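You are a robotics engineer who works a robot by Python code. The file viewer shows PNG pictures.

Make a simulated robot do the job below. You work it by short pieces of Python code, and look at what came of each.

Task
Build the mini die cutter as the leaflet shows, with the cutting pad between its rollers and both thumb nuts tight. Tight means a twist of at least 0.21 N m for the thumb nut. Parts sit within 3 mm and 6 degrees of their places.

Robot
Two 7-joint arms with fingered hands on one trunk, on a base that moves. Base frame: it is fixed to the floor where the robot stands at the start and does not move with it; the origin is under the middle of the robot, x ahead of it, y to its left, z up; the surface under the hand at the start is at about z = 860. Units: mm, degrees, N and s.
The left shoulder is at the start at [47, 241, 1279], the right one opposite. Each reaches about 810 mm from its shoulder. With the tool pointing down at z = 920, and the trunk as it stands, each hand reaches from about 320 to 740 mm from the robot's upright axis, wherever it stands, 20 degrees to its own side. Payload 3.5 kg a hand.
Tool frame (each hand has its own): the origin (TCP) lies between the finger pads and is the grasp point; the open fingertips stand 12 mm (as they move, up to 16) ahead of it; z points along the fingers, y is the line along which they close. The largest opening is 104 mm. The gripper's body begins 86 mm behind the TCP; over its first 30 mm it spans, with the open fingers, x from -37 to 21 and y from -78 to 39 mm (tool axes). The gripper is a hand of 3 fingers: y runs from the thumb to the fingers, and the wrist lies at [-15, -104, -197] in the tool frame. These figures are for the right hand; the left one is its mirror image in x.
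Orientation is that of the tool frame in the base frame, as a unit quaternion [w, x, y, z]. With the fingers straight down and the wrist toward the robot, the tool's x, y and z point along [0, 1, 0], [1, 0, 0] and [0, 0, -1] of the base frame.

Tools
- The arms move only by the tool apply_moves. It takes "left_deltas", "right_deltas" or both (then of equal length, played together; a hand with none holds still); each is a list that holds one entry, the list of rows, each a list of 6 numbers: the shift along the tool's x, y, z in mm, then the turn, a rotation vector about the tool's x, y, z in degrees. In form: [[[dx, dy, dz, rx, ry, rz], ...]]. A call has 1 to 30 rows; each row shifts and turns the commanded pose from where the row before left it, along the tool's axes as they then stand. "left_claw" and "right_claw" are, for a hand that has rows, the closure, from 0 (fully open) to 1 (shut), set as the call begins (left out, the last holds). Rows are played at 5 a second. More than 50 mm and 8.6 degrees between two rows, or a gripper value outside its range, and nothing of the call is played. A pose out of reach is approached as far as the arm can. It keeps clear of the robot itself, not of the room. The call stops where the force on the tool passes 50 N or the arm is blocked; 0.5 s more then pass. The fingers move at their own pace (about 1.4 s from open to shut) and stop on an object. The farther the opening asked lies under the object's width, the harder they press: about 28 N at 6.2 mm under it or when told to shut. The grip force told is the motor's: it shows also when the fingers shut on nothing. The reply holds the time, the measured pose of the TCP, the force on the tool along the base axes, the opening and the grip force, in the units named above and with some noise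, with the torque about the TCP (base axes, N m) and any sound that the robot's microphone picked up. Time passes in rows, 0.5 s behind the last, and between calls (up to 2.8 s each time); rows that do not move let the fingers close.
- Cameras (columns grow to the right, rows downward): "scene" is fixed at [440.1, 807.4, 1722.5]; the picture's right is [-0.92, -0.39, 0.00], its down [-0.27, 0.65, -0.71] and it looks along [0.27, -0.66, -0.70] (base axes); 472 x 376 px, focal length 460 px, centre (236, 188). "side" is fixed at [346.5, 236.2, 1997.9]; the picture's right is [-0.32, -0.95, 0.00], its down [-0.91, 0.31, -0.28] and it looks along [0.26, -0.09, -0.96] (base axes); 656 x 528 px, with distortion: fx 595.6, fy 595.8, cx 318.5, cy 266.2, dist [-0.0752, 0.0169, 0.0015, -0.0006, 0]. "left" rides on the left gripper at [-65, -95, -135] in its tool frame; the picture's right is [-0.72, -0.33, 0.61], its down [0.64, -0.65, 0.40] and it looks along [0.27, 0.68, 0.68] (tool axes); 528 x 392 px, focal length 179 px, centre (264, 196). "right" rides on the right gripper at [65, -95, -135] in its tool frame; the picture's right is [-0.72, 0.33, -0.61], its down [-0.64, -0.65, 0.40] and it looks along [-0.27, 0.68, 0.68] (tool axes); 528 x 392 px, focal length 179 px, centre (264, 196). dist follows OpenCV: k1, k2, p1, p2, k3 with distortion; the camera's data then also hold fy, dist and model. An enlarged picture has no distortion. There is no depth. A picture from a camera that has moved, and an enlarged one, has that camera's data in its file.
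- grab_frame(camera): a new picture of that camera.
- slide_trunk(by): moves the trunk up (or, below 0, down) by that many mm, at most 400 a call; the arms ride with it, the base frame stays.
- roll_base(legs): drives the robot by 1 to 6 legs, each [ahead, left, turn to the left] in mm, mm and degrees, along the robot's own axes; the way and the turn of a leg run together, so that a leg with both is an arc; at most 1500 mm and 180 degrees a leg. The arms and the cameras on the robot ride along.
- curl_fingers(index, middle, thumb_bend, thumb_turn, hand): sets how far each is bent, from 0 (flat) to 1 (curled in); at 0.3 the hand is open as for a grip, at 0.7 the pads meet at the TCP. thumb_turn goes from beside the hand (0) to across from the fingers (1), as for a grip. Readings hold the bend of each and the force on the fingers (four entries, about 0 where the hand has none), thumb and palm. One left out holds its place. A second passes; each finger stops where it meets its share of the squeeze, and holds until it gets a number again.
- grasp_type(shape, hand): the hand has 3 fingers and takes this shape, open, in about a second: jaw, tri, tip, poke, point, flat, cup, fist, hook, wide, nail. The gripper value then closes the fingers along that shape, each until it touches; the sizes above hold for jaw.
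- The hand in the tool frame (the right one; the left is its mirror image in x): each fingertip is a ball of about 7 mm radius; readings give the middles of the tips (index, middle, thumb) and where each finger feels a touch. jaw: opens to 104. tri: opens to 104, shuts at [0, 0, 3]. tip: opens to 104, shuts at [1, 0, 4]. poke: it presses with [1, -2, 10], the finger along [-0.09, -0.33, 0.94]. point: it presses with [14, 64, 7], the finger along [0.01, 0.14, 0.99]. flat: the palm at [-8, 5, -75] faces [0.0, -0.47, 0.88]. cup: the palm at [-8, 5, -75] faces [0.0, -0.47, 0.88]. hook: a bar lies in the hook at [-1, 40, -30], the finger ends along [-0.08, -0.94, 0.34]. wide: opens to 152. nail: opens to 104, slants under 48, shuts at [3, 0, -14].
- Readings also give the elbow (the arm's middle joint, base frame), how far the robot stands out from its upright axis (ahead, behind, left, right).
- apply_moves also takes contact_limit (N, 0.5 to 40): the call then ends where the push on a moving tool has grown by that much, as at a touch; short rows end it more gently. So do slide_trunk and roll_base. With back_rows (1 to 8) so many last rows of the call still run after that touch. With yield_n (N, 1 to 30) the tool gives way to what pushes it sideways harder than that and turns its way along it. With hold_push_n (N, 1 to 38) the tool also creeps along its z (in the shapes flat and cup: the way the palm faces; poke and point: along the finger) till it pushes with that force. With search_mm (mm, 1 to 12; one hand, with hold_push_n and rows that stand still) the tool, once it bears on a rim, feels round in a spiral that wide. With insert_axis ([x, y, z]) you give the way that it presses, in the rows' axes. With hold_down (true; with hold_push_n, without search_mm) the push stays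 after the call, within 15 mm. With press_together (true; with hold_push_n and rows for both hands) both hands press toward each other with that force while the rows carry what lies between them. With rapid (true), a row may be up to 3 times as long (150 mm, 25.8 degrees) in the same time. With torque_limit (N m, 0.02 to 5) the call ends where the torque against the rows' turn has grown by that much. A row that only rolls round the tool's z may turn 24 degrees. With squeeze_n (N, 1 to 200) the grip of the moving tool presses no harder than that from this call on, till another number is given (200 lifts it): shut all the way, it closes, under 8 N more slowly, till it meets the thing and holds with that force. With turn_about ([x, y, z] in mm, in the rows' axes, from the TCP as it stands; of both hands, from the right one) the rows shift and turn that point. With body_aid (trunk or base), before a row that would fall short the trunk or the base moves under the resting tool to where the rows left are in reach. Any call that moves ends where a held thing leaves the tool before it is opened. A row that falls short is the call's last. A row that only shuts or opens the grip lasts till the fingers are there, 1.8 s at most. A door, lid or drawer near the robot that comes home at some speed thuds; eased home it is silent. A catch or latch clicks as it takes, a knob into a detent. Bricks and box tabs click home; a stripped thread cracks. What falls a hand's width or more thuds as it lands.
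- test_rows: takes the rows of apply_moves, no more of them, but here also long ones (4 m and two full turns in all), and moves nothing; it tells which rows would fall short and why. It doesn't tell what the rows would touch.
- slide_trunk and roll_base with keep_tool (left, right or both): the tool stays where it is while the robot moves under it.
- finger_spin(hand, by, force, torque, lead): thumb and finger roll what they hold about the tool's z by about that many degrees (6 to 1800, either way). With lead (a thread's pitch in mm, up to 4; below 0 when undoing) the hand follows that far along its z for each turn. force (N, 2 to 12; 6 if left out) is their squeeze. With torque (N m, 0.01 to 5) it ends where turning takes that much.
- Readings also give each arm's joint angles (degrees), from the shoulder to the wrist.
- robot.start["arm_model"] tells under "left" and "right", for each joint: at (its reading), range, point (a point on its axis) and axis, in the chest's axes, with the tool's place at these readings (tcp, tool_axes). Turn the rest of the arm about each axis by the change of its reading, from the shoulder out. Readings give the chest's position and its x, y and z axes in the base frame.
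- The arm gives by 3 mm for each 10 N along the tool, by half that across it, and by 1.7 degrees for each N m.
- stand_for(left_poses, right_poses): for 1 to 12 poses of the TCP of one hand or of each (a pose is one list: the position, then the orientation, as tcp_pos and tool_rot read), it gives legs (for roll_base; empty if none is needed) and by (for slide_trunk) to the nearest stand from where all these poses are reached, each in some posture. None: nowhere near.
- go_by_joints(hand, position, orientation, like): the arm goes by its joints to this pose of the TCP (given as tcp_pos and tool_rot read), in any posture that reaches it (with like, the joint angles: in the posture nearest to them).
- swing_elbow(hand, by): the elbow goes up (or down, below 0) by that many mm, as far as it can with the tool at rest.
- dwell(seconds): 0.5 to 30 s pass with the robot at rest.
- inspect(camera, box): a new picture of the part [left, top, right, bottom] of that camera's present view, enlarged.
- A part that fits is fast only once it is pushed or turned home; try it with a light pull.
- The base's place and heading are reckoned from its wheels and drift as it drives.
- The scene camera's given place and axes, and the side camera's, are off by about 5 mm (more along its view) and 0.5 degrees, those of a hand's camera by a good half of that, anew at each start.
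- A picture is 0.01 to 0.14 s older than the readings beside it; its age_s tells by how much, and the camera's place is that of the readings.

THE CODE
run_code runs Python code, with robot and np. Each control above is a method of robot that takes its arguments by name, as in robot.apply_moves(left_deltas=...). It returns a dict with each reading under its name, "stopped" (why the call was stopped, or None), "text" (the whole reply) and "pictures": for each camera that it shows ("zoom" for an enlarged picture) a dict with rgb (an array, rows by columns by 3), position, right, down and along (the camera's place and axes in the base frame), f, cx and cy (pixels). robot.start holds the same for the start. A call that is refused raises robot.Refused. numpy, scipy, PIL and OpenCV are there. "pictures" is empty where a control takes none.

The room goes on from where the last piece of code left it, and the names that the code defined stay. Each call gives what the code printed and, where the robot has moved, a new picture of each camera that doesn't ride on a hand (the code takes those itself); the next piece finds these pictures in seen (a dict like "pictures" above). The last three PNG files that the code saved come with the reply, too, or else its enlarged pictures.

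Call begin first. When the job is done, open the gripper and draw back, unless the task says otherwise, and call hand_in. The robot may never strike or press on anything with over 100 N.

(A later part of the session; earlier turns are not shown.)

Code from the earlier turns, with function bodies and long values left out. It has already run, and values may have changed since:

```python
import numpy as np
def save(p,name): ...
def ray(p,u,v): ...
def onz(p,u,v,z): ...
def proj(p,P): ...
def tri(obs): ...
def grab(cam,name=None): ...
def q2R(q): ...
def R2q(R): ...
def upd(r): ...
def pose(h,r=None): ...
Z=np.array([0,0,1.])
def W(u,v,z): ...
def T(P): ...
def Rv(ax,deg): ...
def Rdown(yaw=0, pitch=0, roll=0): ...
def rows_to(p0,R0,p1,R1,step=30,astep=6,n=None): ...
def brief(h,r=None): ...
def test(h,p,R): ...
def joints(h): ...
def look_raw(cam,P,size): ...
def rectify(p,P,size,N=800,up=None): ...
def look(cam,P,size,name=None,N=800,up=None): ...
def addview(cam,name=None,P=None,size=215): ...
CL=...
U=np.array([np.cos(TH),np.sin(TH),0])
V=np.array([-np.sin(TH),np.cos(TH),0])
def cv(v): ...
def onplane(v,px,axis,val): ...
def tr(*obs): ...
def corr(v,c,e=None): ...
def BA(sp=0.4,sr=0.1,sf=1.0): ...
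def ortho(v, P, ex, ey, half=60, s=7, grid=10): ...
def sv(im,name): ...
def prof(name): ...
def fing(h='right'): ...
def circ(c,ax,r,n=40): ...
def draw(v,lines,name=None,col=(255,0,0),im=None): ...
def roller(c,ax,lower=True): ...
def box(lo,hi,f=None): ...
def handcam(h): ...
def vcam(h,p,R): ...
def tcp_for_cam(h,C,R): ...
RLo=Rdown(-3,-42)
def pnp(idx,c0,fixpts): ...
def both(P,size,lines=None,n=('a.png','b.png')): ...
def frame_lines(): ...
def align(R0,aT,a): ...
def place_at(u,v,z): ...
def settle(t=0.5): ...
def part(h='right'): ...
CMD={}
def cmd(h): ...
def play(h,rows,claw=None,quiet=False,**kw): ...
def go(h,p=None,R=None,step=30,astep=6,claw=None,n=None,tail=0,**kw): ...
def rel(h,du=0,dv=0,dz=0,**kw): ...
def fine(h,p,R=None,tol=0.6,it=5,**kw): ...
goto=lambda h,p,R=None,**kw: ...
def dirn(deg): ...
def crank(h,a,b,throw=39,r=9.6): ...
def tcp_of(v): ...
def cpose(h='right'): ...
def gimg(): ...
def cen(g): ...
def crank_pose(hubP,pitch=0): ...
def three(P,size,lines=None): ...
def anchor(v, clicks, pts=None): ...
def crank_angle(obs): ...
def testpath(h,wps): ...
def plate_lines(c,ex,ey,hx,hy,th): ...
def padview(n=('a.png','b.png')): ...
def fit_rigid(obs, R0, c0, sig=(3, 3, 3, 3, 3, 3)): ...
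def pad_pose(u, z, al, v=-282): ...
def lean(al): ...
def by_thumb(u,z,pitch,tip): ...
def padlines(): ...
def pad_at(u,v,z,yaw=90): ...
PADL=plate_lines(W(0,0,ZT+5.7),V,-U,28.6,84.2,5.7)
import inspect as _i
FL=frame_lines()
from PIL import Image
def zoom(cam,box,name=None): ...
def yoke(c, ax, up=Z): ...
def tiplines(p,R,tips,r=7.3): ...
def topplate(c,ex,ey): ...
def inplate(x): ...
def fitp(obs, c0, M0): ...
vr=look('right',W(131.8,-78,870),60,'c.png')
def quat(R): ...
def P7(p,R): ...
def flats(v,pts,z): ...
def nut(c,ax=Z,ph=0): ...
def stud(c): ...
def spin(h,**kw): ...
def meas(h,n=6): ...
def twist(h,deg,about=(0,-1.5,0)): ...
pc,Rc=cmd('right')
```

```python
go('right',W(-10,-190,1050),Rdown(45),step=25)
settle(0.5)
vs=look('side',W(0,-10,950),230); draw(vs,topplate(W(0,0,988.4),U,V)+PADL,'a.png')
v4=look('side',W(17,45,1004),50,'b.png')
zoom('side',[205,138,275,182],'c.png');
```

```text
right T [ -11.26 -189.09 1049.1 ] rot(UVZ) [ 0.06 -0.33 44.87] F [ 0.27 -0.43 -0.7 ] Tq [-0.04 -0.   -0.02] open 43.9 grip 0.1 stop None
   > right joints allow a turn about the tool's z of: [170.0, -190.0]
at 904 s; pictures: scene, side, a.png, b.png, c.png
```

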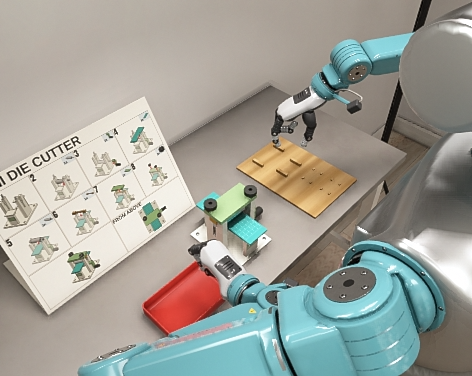

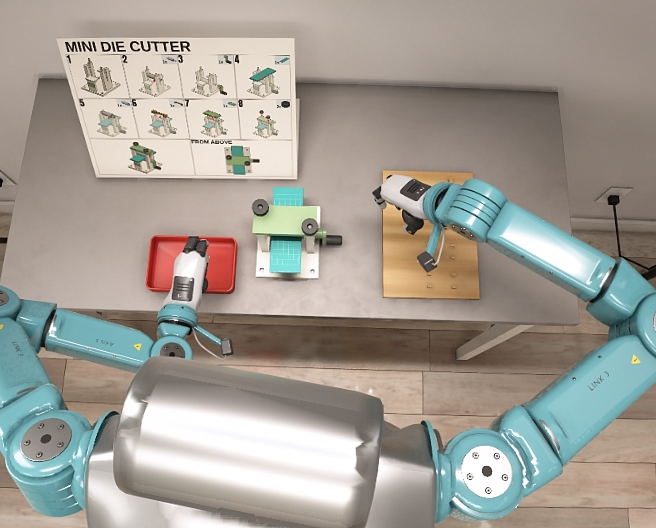

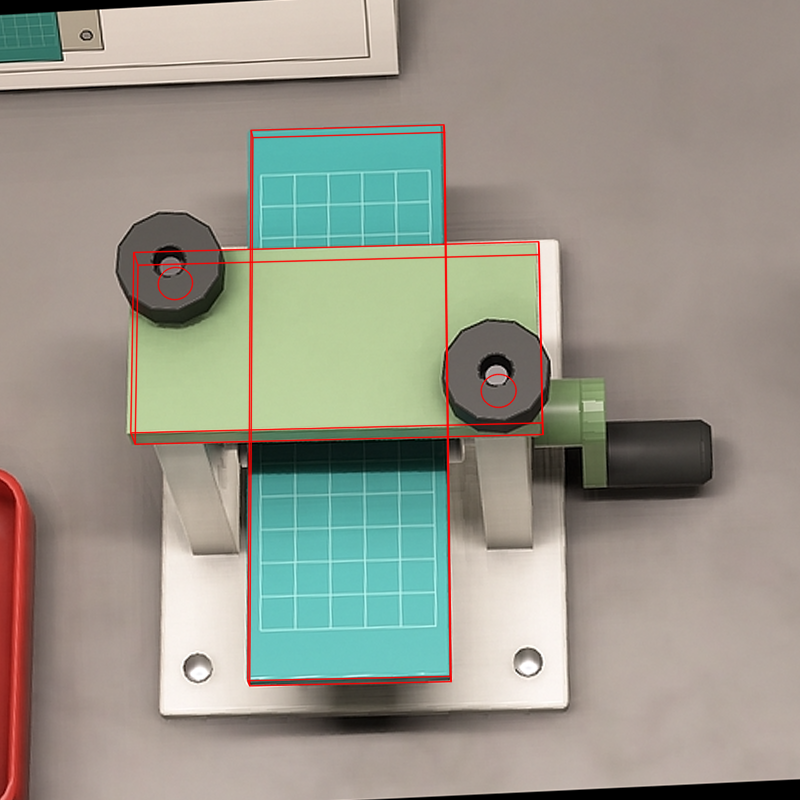

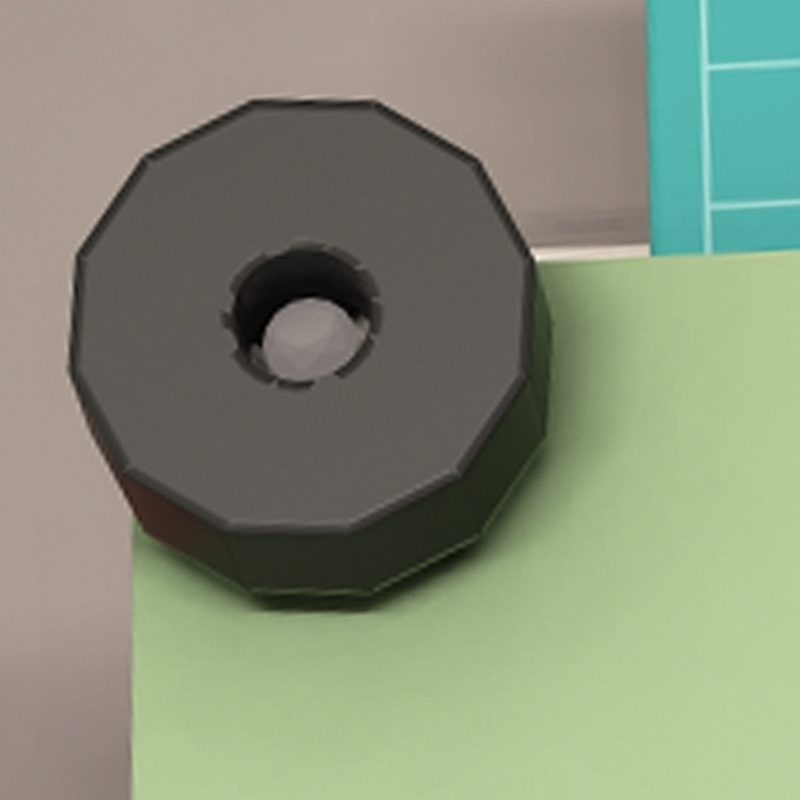

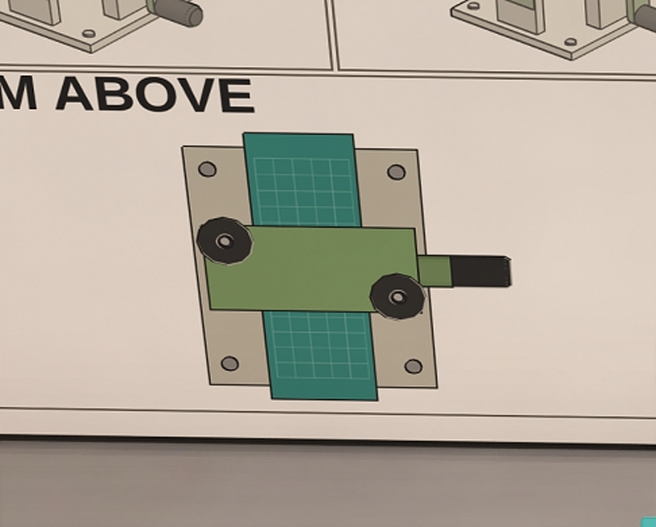

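```python
print(flats(v4,[(252,99),(378,100),(478,158),(534,260),(528,376),(460,475),(355,531),(229,531),(126,471),(70,370),(77,254),(145,155)],1004.3))
Rn_=Rdown(57.5)
testpath('right',[(W(17.5,44,1050),Rn_),(W(17.5,44,1004.5),Rn_),(W(17.5,44,1004.5),Rdown(40))])
go('right',W(17.5,44,1050),Rn_,step=20)
go('right',W(17.5,44,1022),Rn_,step=6,contact_limit=3)
go('right',W(17.5,44,1004.5),Rn_,step=2.5,contact_limit=2.5)
settle(0.5); brief('right')
v2=look('left',W(17,45,1002),80,'a.png'); v1=look('right',W(17,45,1000),70,'b.png'); v3=look('side',W(17,45,1000),80,'c.png')
```

```text
(array([  17.48,   44.67, 1004.3 ]), np.float64(14.853736228577269), np.float64(-3.4522485897924824))
4 every row is in reach
right T [  17.31   43.93 1048.7 ] rot(UVZ) [-0.03  0.17 56.95] F [ 0.52  0.31 -0.1 ] Tq [ 0.04  0.   -0.01] open 43.9 grip 0.1 stop None
   > right joints allow a turn about the tool's z of: [130.0, -80.0]
right T [  17.03   43.82 1020.9 ] rot(UVZ) [ 0.07  0.1  56.95] F [ 1.26 -0.48  1.2 ] Tq [-0.04 -0.01  0.03] open 43.9 grip 0.0 stop None
   > right joints allow a turn about the tool's z of: [130.0, -80.0]
right T [  16.78   44.48 1003.6 ] rot(UVZ) [ 0.    0.   57.36] F [-0.27 -0.42  0.6 ] Tq [-0.03 -0.    0.02] open 43.9 grip 0.2 stop None
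   > right joints allow a turn about the tool's z of: [130.0, -80.0]
right T [  16.65   44.53 1003.5 ] rot(UVZ) [ 0.    0.   57.36] F [ 0.59 -0.42 -0.2 ] Tq [ 0.02 -0.02 -0.04] open 43.9 grip 0.1 stop None
at 911 s; pictures: scene, side, a.png, b.png, c.png
```

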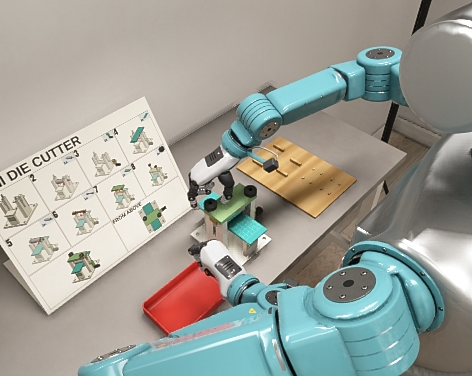

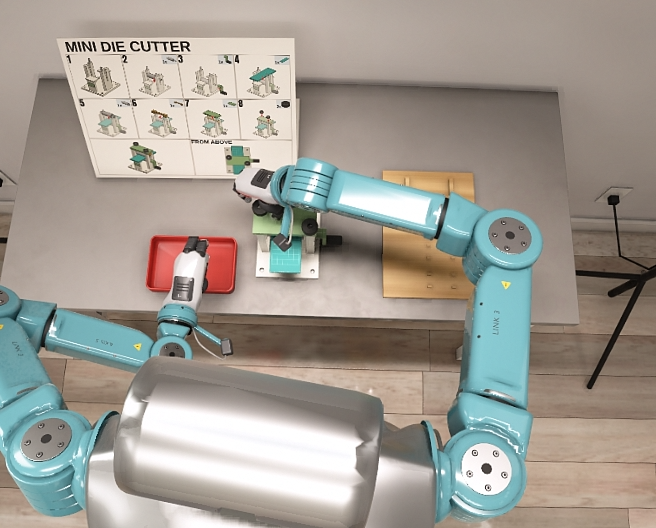

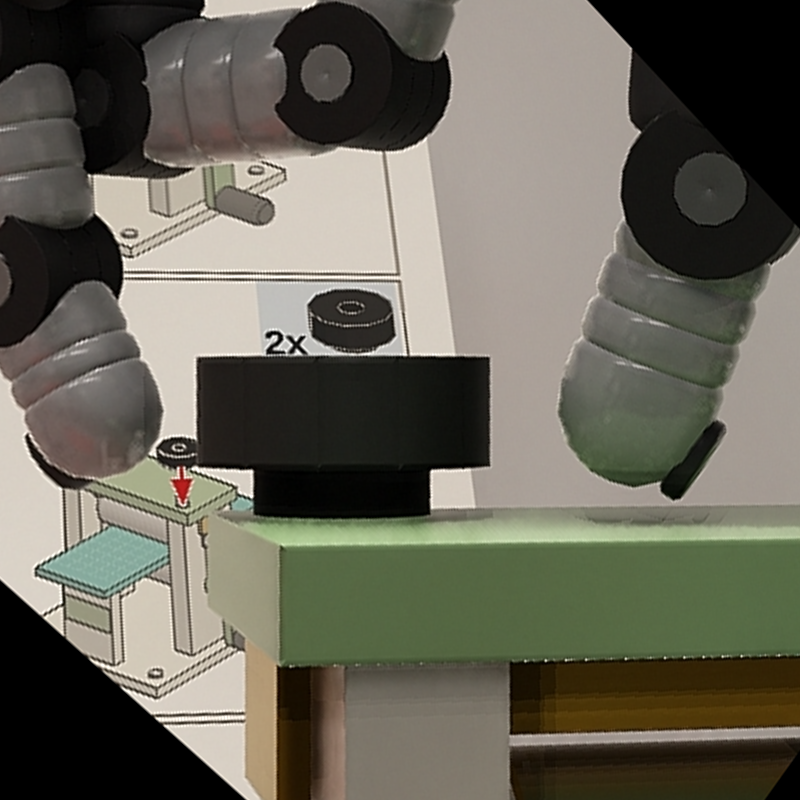

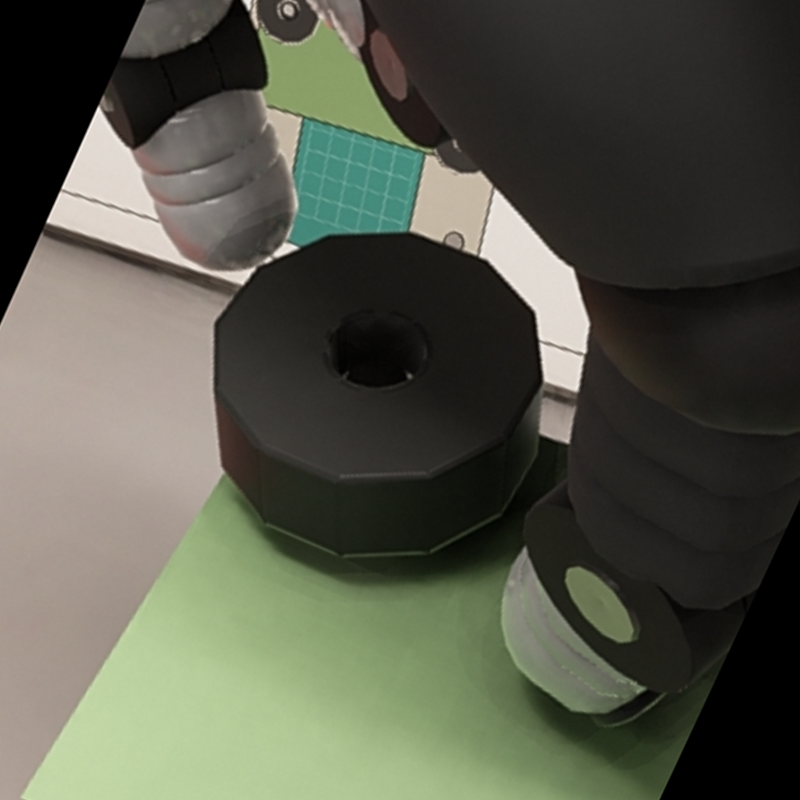

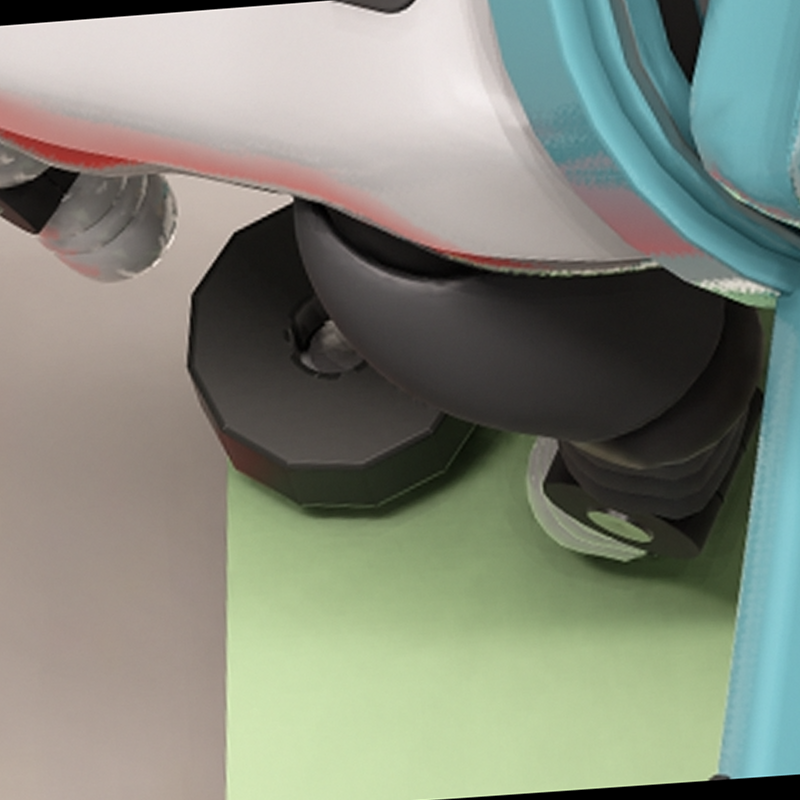

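```python
pc,Rc=cmd('right')
go('right',pc+V*1.3,Rv(Z,-0.8)@Rc,step=1,tail=1,quiet=True)
play('right',[[0]*6]*9,1.0,squeeze_n=6); fing('right')
play('right',[[0]*6]*5,1.0,squeeze_n=20); fing('right')
T0=meas('right',4)
for i in range(8):
    twist('right',1.5,(0,-0.8,0)); print(1.5*(i+1),end=' '); t=meas('right',4)
    if t>0.265: break
play('right',[[0]*6]*5,0.58,squeeze_n=200); fing('right')
pc,Rc=cmd('right')
go('right',pc+Z*45,Rc,step=6,contact_limit=3)
go('right',W(-10,-190,1050),Rdown(45),step=25)
settle(0.5)
v4b=look('side',W(17,45,1004),50,'a.png')
```

```text
right T [  16.84   46.   1002.7 ] rot(UVZ) [ 0.17  0.03 56.69] F [ 1.56  1.24 -0.3 ] Tq [0.02 0.02 0.  ] open 23.5 grip 5.6 stop None
   > right joints allow a turn about the tool's z of: [130.0, -80.0]
tips [[-0.8, 17.8, 4.3], [-8.6, -1.8, -58.4], [0.1, -19.9, 2.5]] ff [6.5, 0.0, 0.0, 0.0, 5.7, 0.1] bend [0.61, 1.0, 0.6, 1.0] {'right_touch': [[0.1, 13.7, 4.2], None, [-1.2, -15.4, 2.7]]}
right T [  19.47   43.58 1004.1 ] rot(UVZ) [-0.07 -0.1  56.18] F [ 2.4  -2.08  0.1 ] Tq [ 0.04 -0.05 -0.23] open 23.0 grip 20.1 stop None
   > right joints allow a turn about the tool's z of: [130.0, -80.0]
tips [[4.7, 17.8, 4.1], [-8.6, -1.8, -58.4], [3.0, -18.8, 3.4]] ff [19.8, 0.0, 0.0, 0.1, 19.1, 0.0] bend [0.61, 1.0, 0.61, 1.0] {'right_touch': [[6.1, 14.3, 4.0], None, [1.5, -14.6, 2.5]]}
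Tz -0.152 (sd 0.100) F [ 3.06 -1.73  0.24] grip 19.7 tips [6.0, 18.3, 4.3] [3.3, -19.5, 2.9]
1.5 Tz -0.113 (sd 0.029) F [ 5.36 -2.3   0.1 ] grip 20.0 tips [5.9, 16.6, 4.1] [3.8, -19.1, 2.5]
3.0 Tz 0.043 (sd 0.196) F [ 5.32 -1.71  0.13] grip 19.7 tips [0.1, 17.5, 3.8] [3.7, -18.9, 3.2]
4.5 Tz -0.005 (sd 0.146) F [ 1.31 -1.6   0.16] grip 20.0 tips [6.9, 17.2, 3.7] [4.5, -19.4, 1.8]
6.0 Tz 0.022 (sd 0.127) F [ 2.55 -2.86 -0.02] grip 20.2 tips [-0.1, 17.4, 3.8] [1.9, -18.8, 3.3]
7.5 Tz 0.133 (sd 0.078) F [-0.53  0.27  0.05] grip 20.3 tips [2.3, 16.2, 4.1] [2.3, -19.6, 3.3]
9.0 Tz 0.130 (sd 0.007) F [-0.27  0.38 -0.17] grip 20.0 tips [0.9, 16.5, 4.0] [-0.5, -18.8, 3.2]
10.5 Tz 0.075 (sd 0.134) F [ 2.2   0.02 -0.02] grip 20.3 tips [0.9, 16.9, 4.0] [1.0, -19.0, 3.1]
12.0 Tz 0.217 (sd 0.008) F [0.13 0.33 0.3 ] grip 19.6 tips [0.9, 16.9, 4.0] [1.0, -19.0, 3.1]
right T [  18.34   44.86 1004.9 ] rot(UVZ) [-0.26  0.04 44.62] F [ 0.31 -0.52  0.4 ] Tq [ 0.02 -0.    0.03] open 42.7 grip 0.0 stop None
   > right joints allow a turn about the tool's z of: [120.0, -90.0]
tips [[0.1, 29.2, 2.8], [-9.5, -4.3, -48.0], [0.0, -30.0, 2.8]] ff [0.0, 0.0, 0.0, 0.0, 0.1, 0.1] bend [0.53, 0.93, 0.53, 1.0] {}
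right T [  17.24   44.65 1049.7 ] rot(UVZ) [-0.1   0.07 44.62] F [0.09 0.04 0.1 ] Tq [-0.03 -0.02  0.01] open 42.7 grip 0.2 stop None
   > right joints allow a turn about the tool's z of: [120.0, -100.0]
right T [ -10.91 -190.02 1048.7 ] rot(UVZ) [ 0.    0.   44.62] F [-0.75 -0.29  0.7 ] Tq [0.   0.   0.02] open 42.7 grip 0.0 stop None
   > right joints allow a turn about the tool's z of: [140.0, -190.0]
at 948 s; pictures: scene, side, a.png
```

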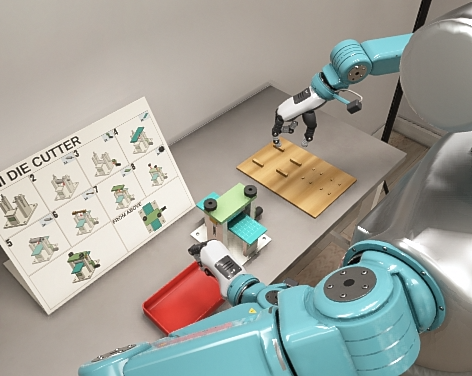

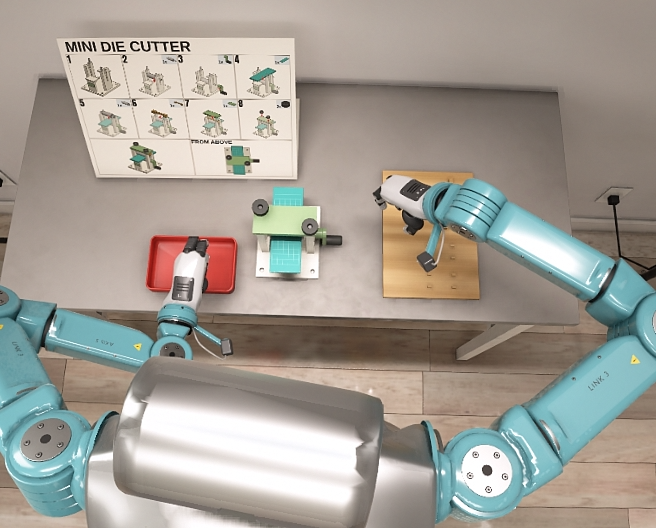

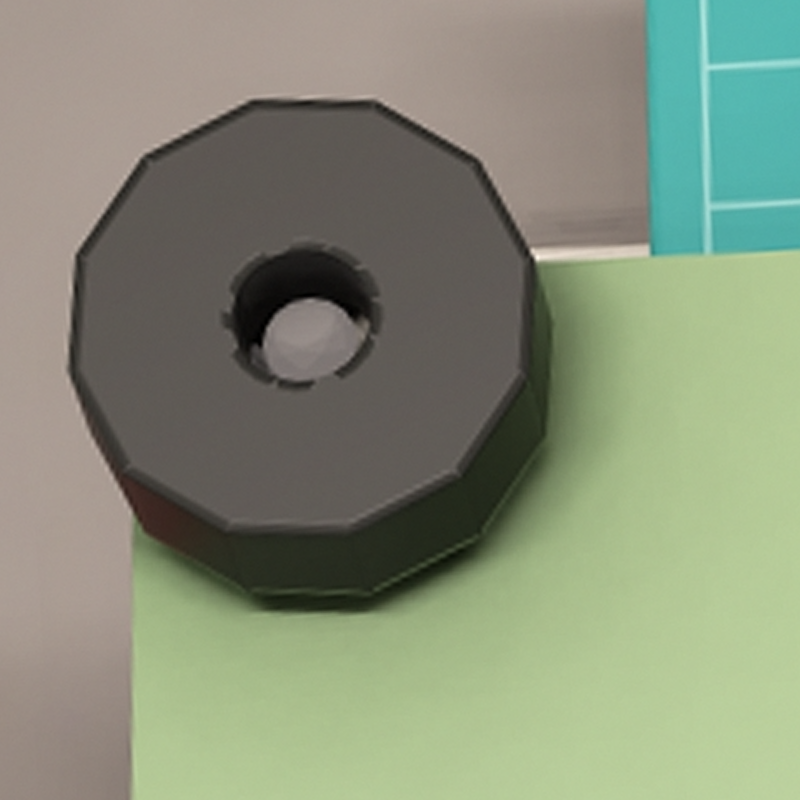

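```python
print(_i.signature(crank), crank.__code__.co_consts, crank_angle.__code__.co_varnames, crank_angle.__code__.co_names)
CL=crank()
vs=look('side',W(0,-75,905),110); draw(vs,CL,'a.png')
testpath('right',[(W(-10,-190,1000),Rdown(100)),(W(20,-160,930),Rdown(115,-20))])
vr=look('right',W(0,-70,910),150); draw(vr,CL+FL,'b.png')
```

```text
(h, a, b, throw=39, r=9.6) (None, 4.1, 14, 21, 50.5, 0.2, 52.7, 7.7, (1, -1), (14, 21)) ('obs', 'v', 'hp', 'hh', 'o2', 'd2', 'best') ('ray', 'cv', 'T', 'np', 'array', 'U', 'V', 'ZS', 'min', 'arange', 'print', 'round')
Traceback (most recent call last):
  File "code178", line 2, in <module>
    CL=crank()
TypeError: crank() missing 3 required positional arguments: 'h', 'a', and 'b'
at 948 s; pictures: none, as the robot has not moved
```

```python
CL=crank(W(0,-54,917),-V,-Z)
vs=look('side',W(0,-75,905),110); draw(vs,CL,'a.png')
go('right',W(30,-230,985),Rdown(75,-25),step=20,astep=5,contact_limit=4)
settle(0.5)
vr=look('right',W(0,-70,915),150); draw(vr,CL+FL,'b.png'); print(T(vr['position']))
vr2=look('right',W(0,-60,915),60,'c.png')
```

```text
right T [  29.21 -229.92  984.1 ] rot(UVZ) [ 16.55 -21.47  73.61] F [ 0.28  0.11 -0.5 ] Tq [-0.03 -0.01 -0.03] open 42.7 grip 0.0 stop None
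   > right joints allow a turn about the tool's z of: [30.0, -120.0]
[ -69.57 -351.15 1065.8 ]
at 952 s; pictures: scene, side, a.png, b.png, c.png
```

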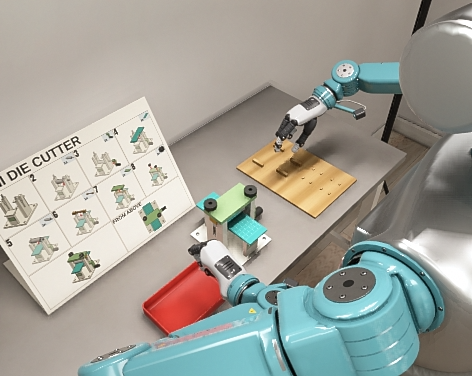

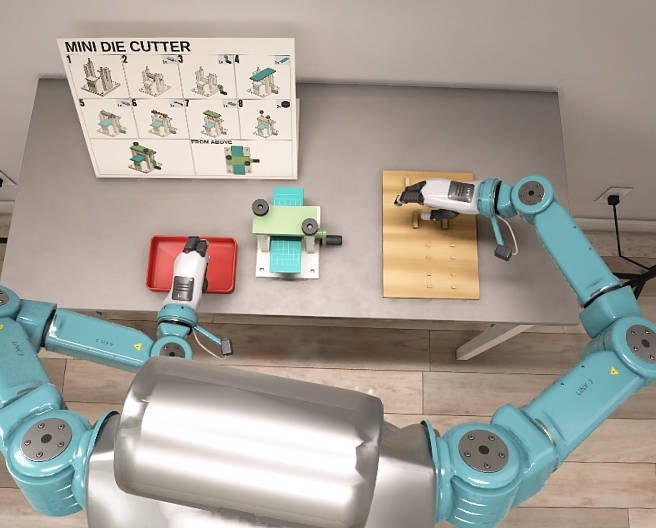

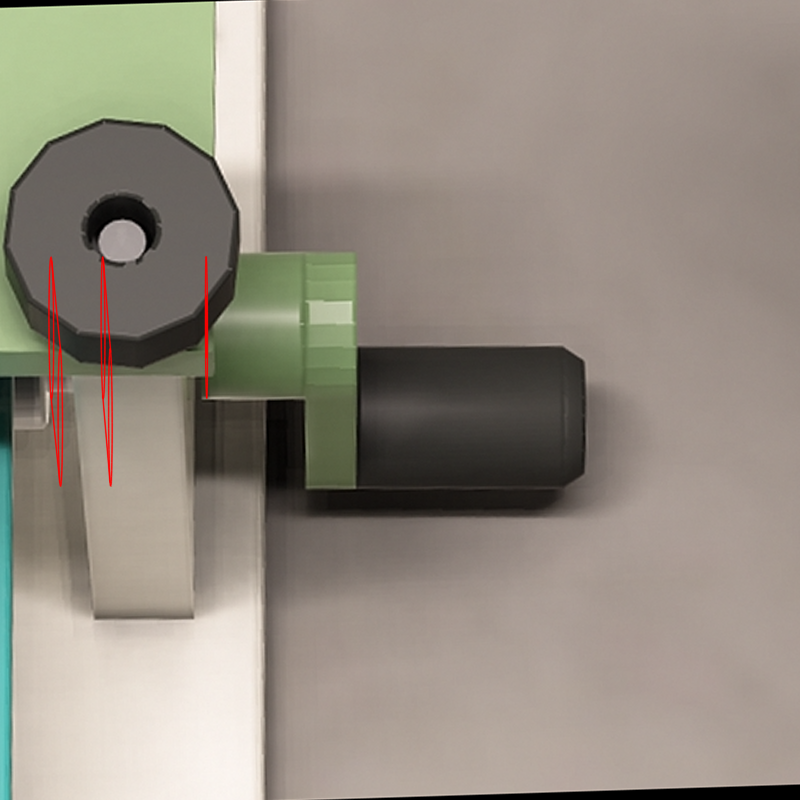

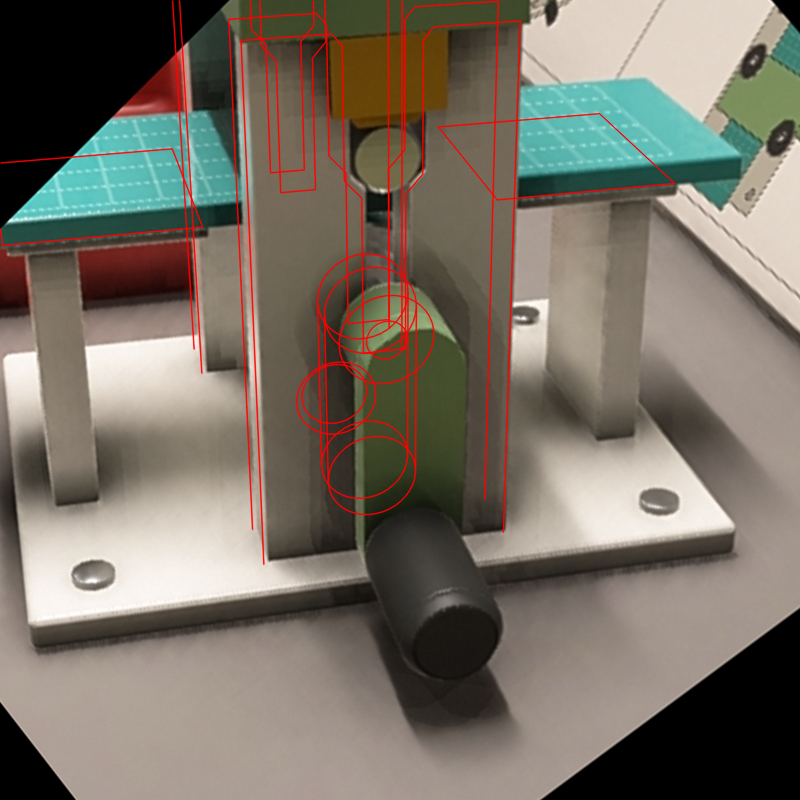

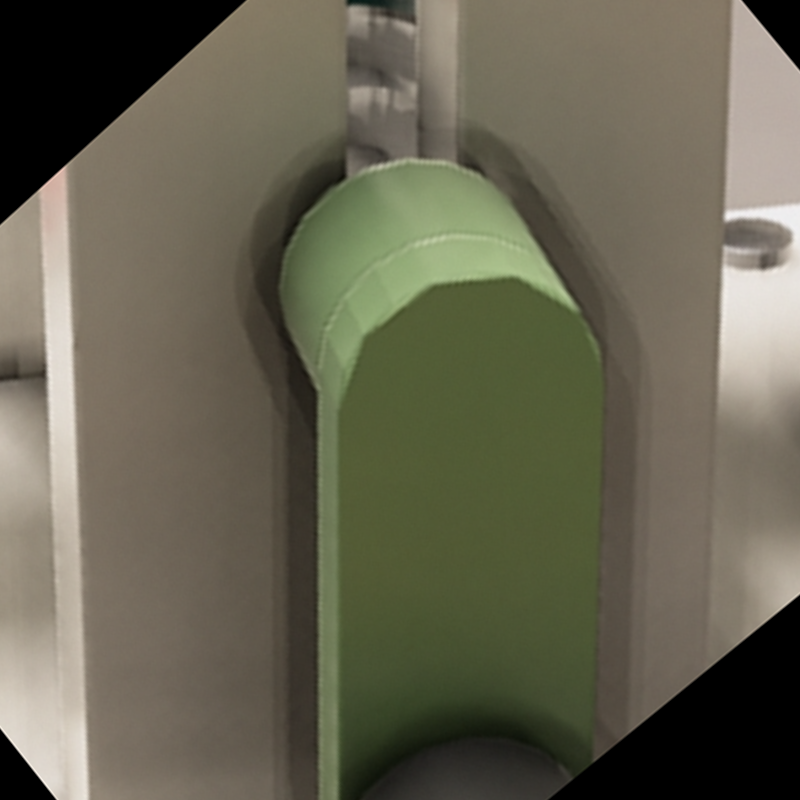

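```python
go('right',W(-40,-290,1080),Rdown(40,-10),step=25,astep=6)
go('left',W(-60,230,1030),RLo,step=20)
go('left',W(-50,300,1090),Rdown(-10,-15),step=20,astep=6)
for h in ('left','right'):
    r=robot.grasp_type(shape='jaw',hand=h); upd(r); play(h,[[0]*6]*3,0.0,squeeze_n=200)
settle(1.0)
s0=np.array(robot.start['pictures']['side']['rgb']).astype('uint8'); s1=np.array(robot.grab_frame(camera='side')['pictures']['side']['rgb']).astype('uint8')
Image.fromarray(np.hstack([s0[20:340,40:520],s1[20:340,40:520]])).resize((1440,480)).save('a.png')
vs=look('side',W(0,-10,950),230); draw(vs,topplate(W(0,0,988.4),U,V)+PADL+crank(W(0,-54,917),V,-Z),'b.png')
vc=look('scene',W(0,0,935),240,'c.png')
```

```text
right T [ -39.75 -288.66 1080.1 ] rot(UVZ) [ 3.34 -9.4  39.64] F [-0.22 -0.83  0.1 ] Tq [ 0.01 -0.02 -0.04] open 42.7 grip 0.1 stop None
   > right joints allow a turn about the tool's z of: [140.0, -190.0]
left T [ -59.42  224.75 1024.7 ] rot(UVZ) [ -1.1  -41.94  -2.96] F [ 0.47  0.18 -0.9 ] Tq [-0.01  0.02 -0.02] open 10.6 grip 0.0 stop None
   > left hand out of reach, approached as far as the arm can: row 6 (row 6: joint 4 at its end (1 is at the shoulder); short by 8.0 mm and 0.0 degrees)
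   > left joints allow a turn about the tool's z of: [60.0, -40.0]
left T [ -58.32  224.96 1024.8 ] rot(UVZ) [ -1.1  -41.94  -2.96] F [ 0.18 -0.47 -0.5 ] Tq [-0.02  0.02  0.03] open 10.6 grip 0.0 stop None
   > left hand out of reach, approached as far as the arm can: row 1 (row 1: joint 4 at its end (1 is at the shoulder); short by 16.0 mm and 4.0 degrees)
   > left joints allow a turn about the tool's z of: [60.0, -100.0]
left T [ -58.13  225.03 1024.8 ] rot(UVZ) [ -1.1  -41.94  -2.96] F [-0.84 -0.32 -0.7 ] Tq [-0.01  0.02  0.02] open 97.5 grip 0.1 stop None
   > left joints allow a turn about the tool's z of: [60.0, -100.0]
right T [ -39.77 -288.88 1080.  ] rot(UVZ) [ 3.37 -9.56 39.64] F [ 0.72 -0.47 -0.6 ] Tq [0.01 0.04 0.03] open 96.7 grip 0.0 stop None
   > right joints allow a turn about the tool's z of: [140.0, -190.0]
at 964 s; pictures: scene, side, a.png, b.png, c.png
```

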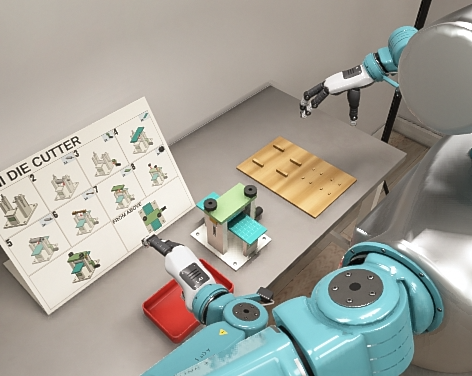

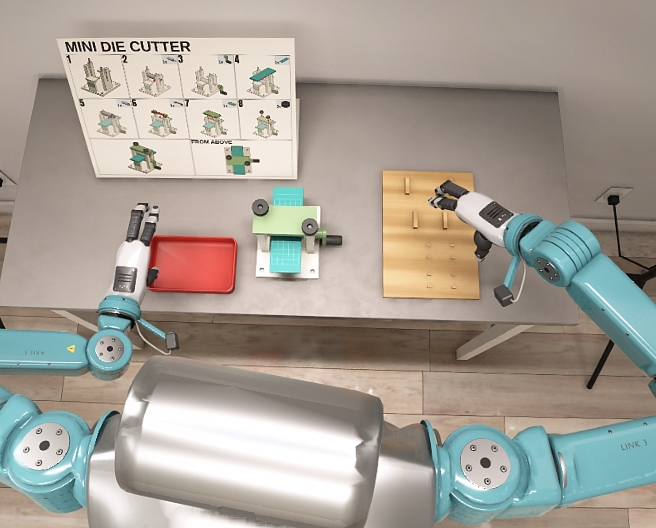

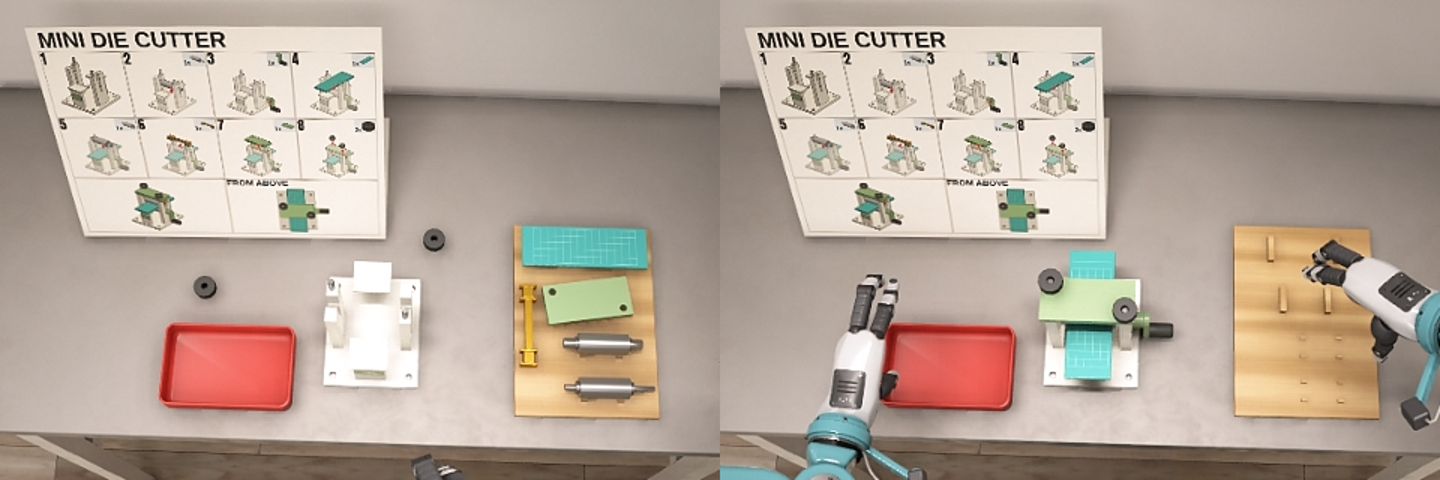

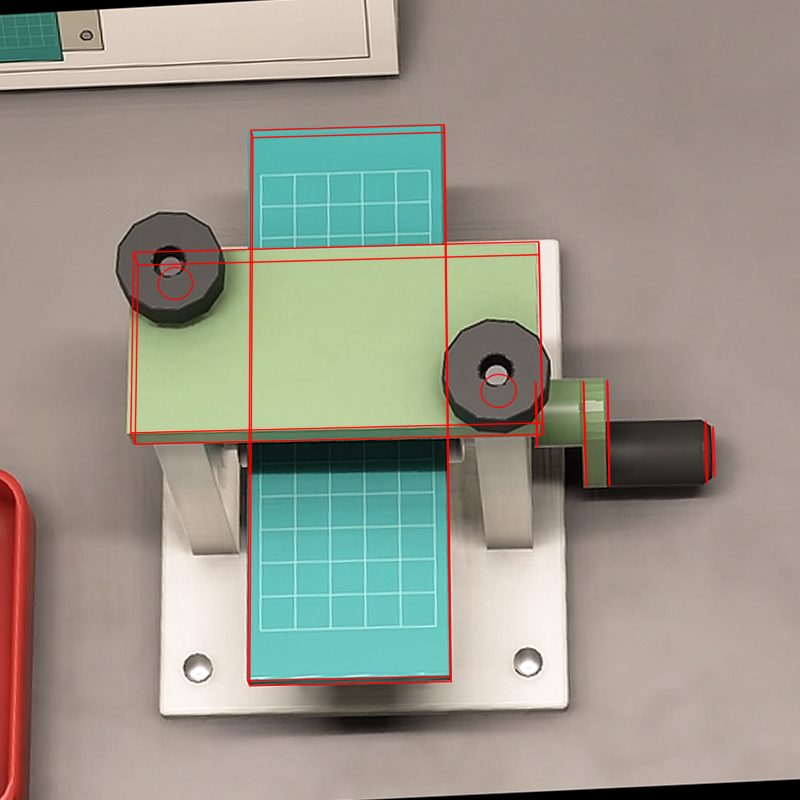

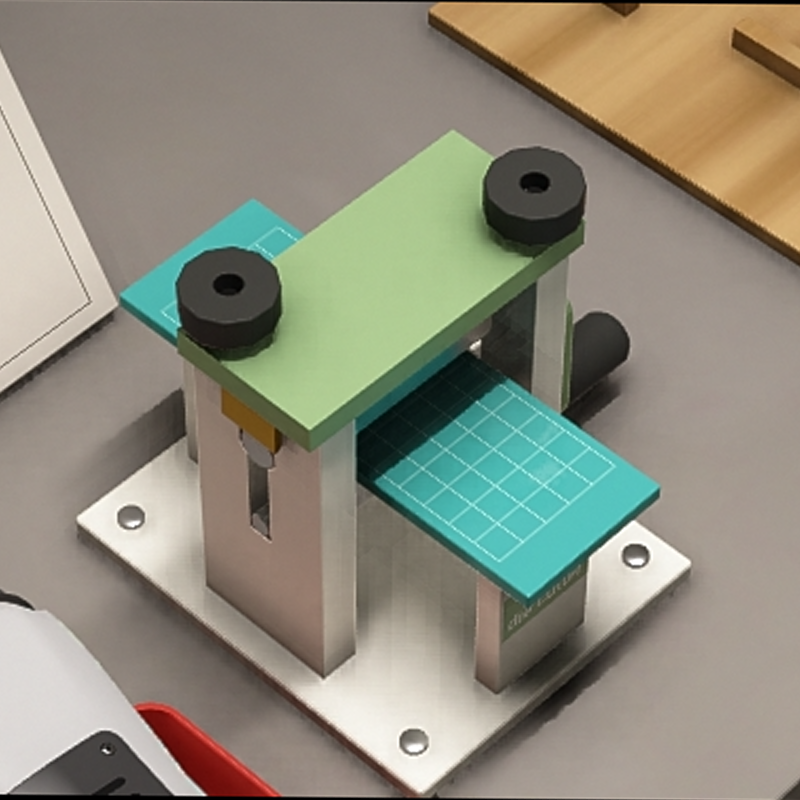

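```python
r=robot.roll_base(legs=[[-90,0,0]]); upd(r); CMD.clear(); print(r['stopped'])
settle(2.0); brief('left'); brief('right')
vs=look('side',W(0,-10,950),230); draw(vs,topplate(W(0,0,988.4),U,V)+PADL+crank(W(0,-54,917),V,-Z),'b.png')
```

```text
None
left T [-149.63  224.05 1024.  ] rot(UVZ) [ -1.1  -41.93  -3.12] F [-0.17 -0.39  0.7 ] Tq [ 0.   -0.01 -0.01] open 97.5 grip 0.0 stop None
right T [-132.3 -289.4 1081.1] rot(UVZ) [ 3.46 -9.63 39.64] F [1.4  0.54 1.2 ] Tq [0.01 0.04 0.01] open 96.7 grip 0.2 stop None
at 970 s; pictures: scene, side, b.png
```

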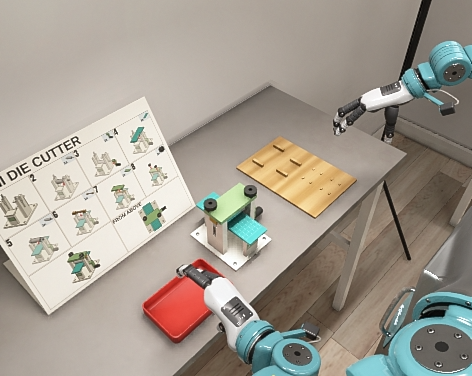

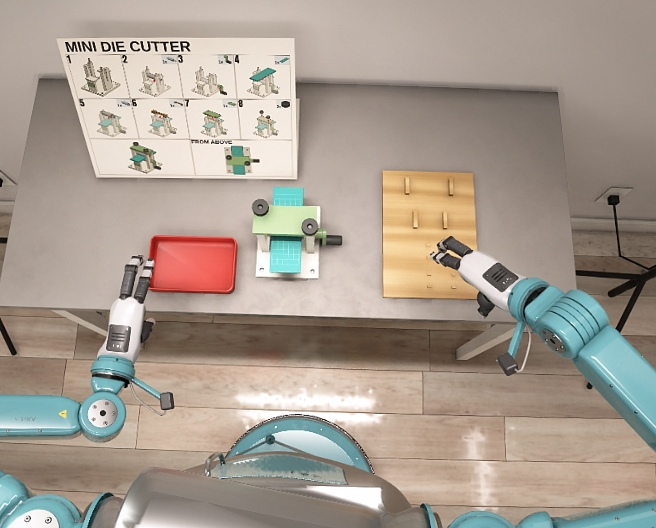

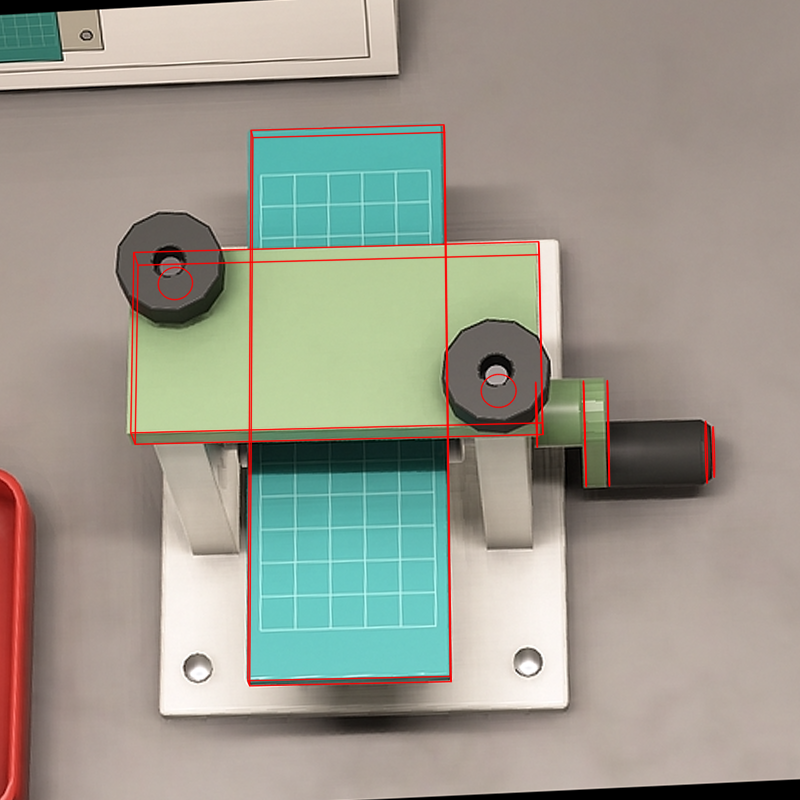

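Request:
hand_in()

```text
Handed in.
```

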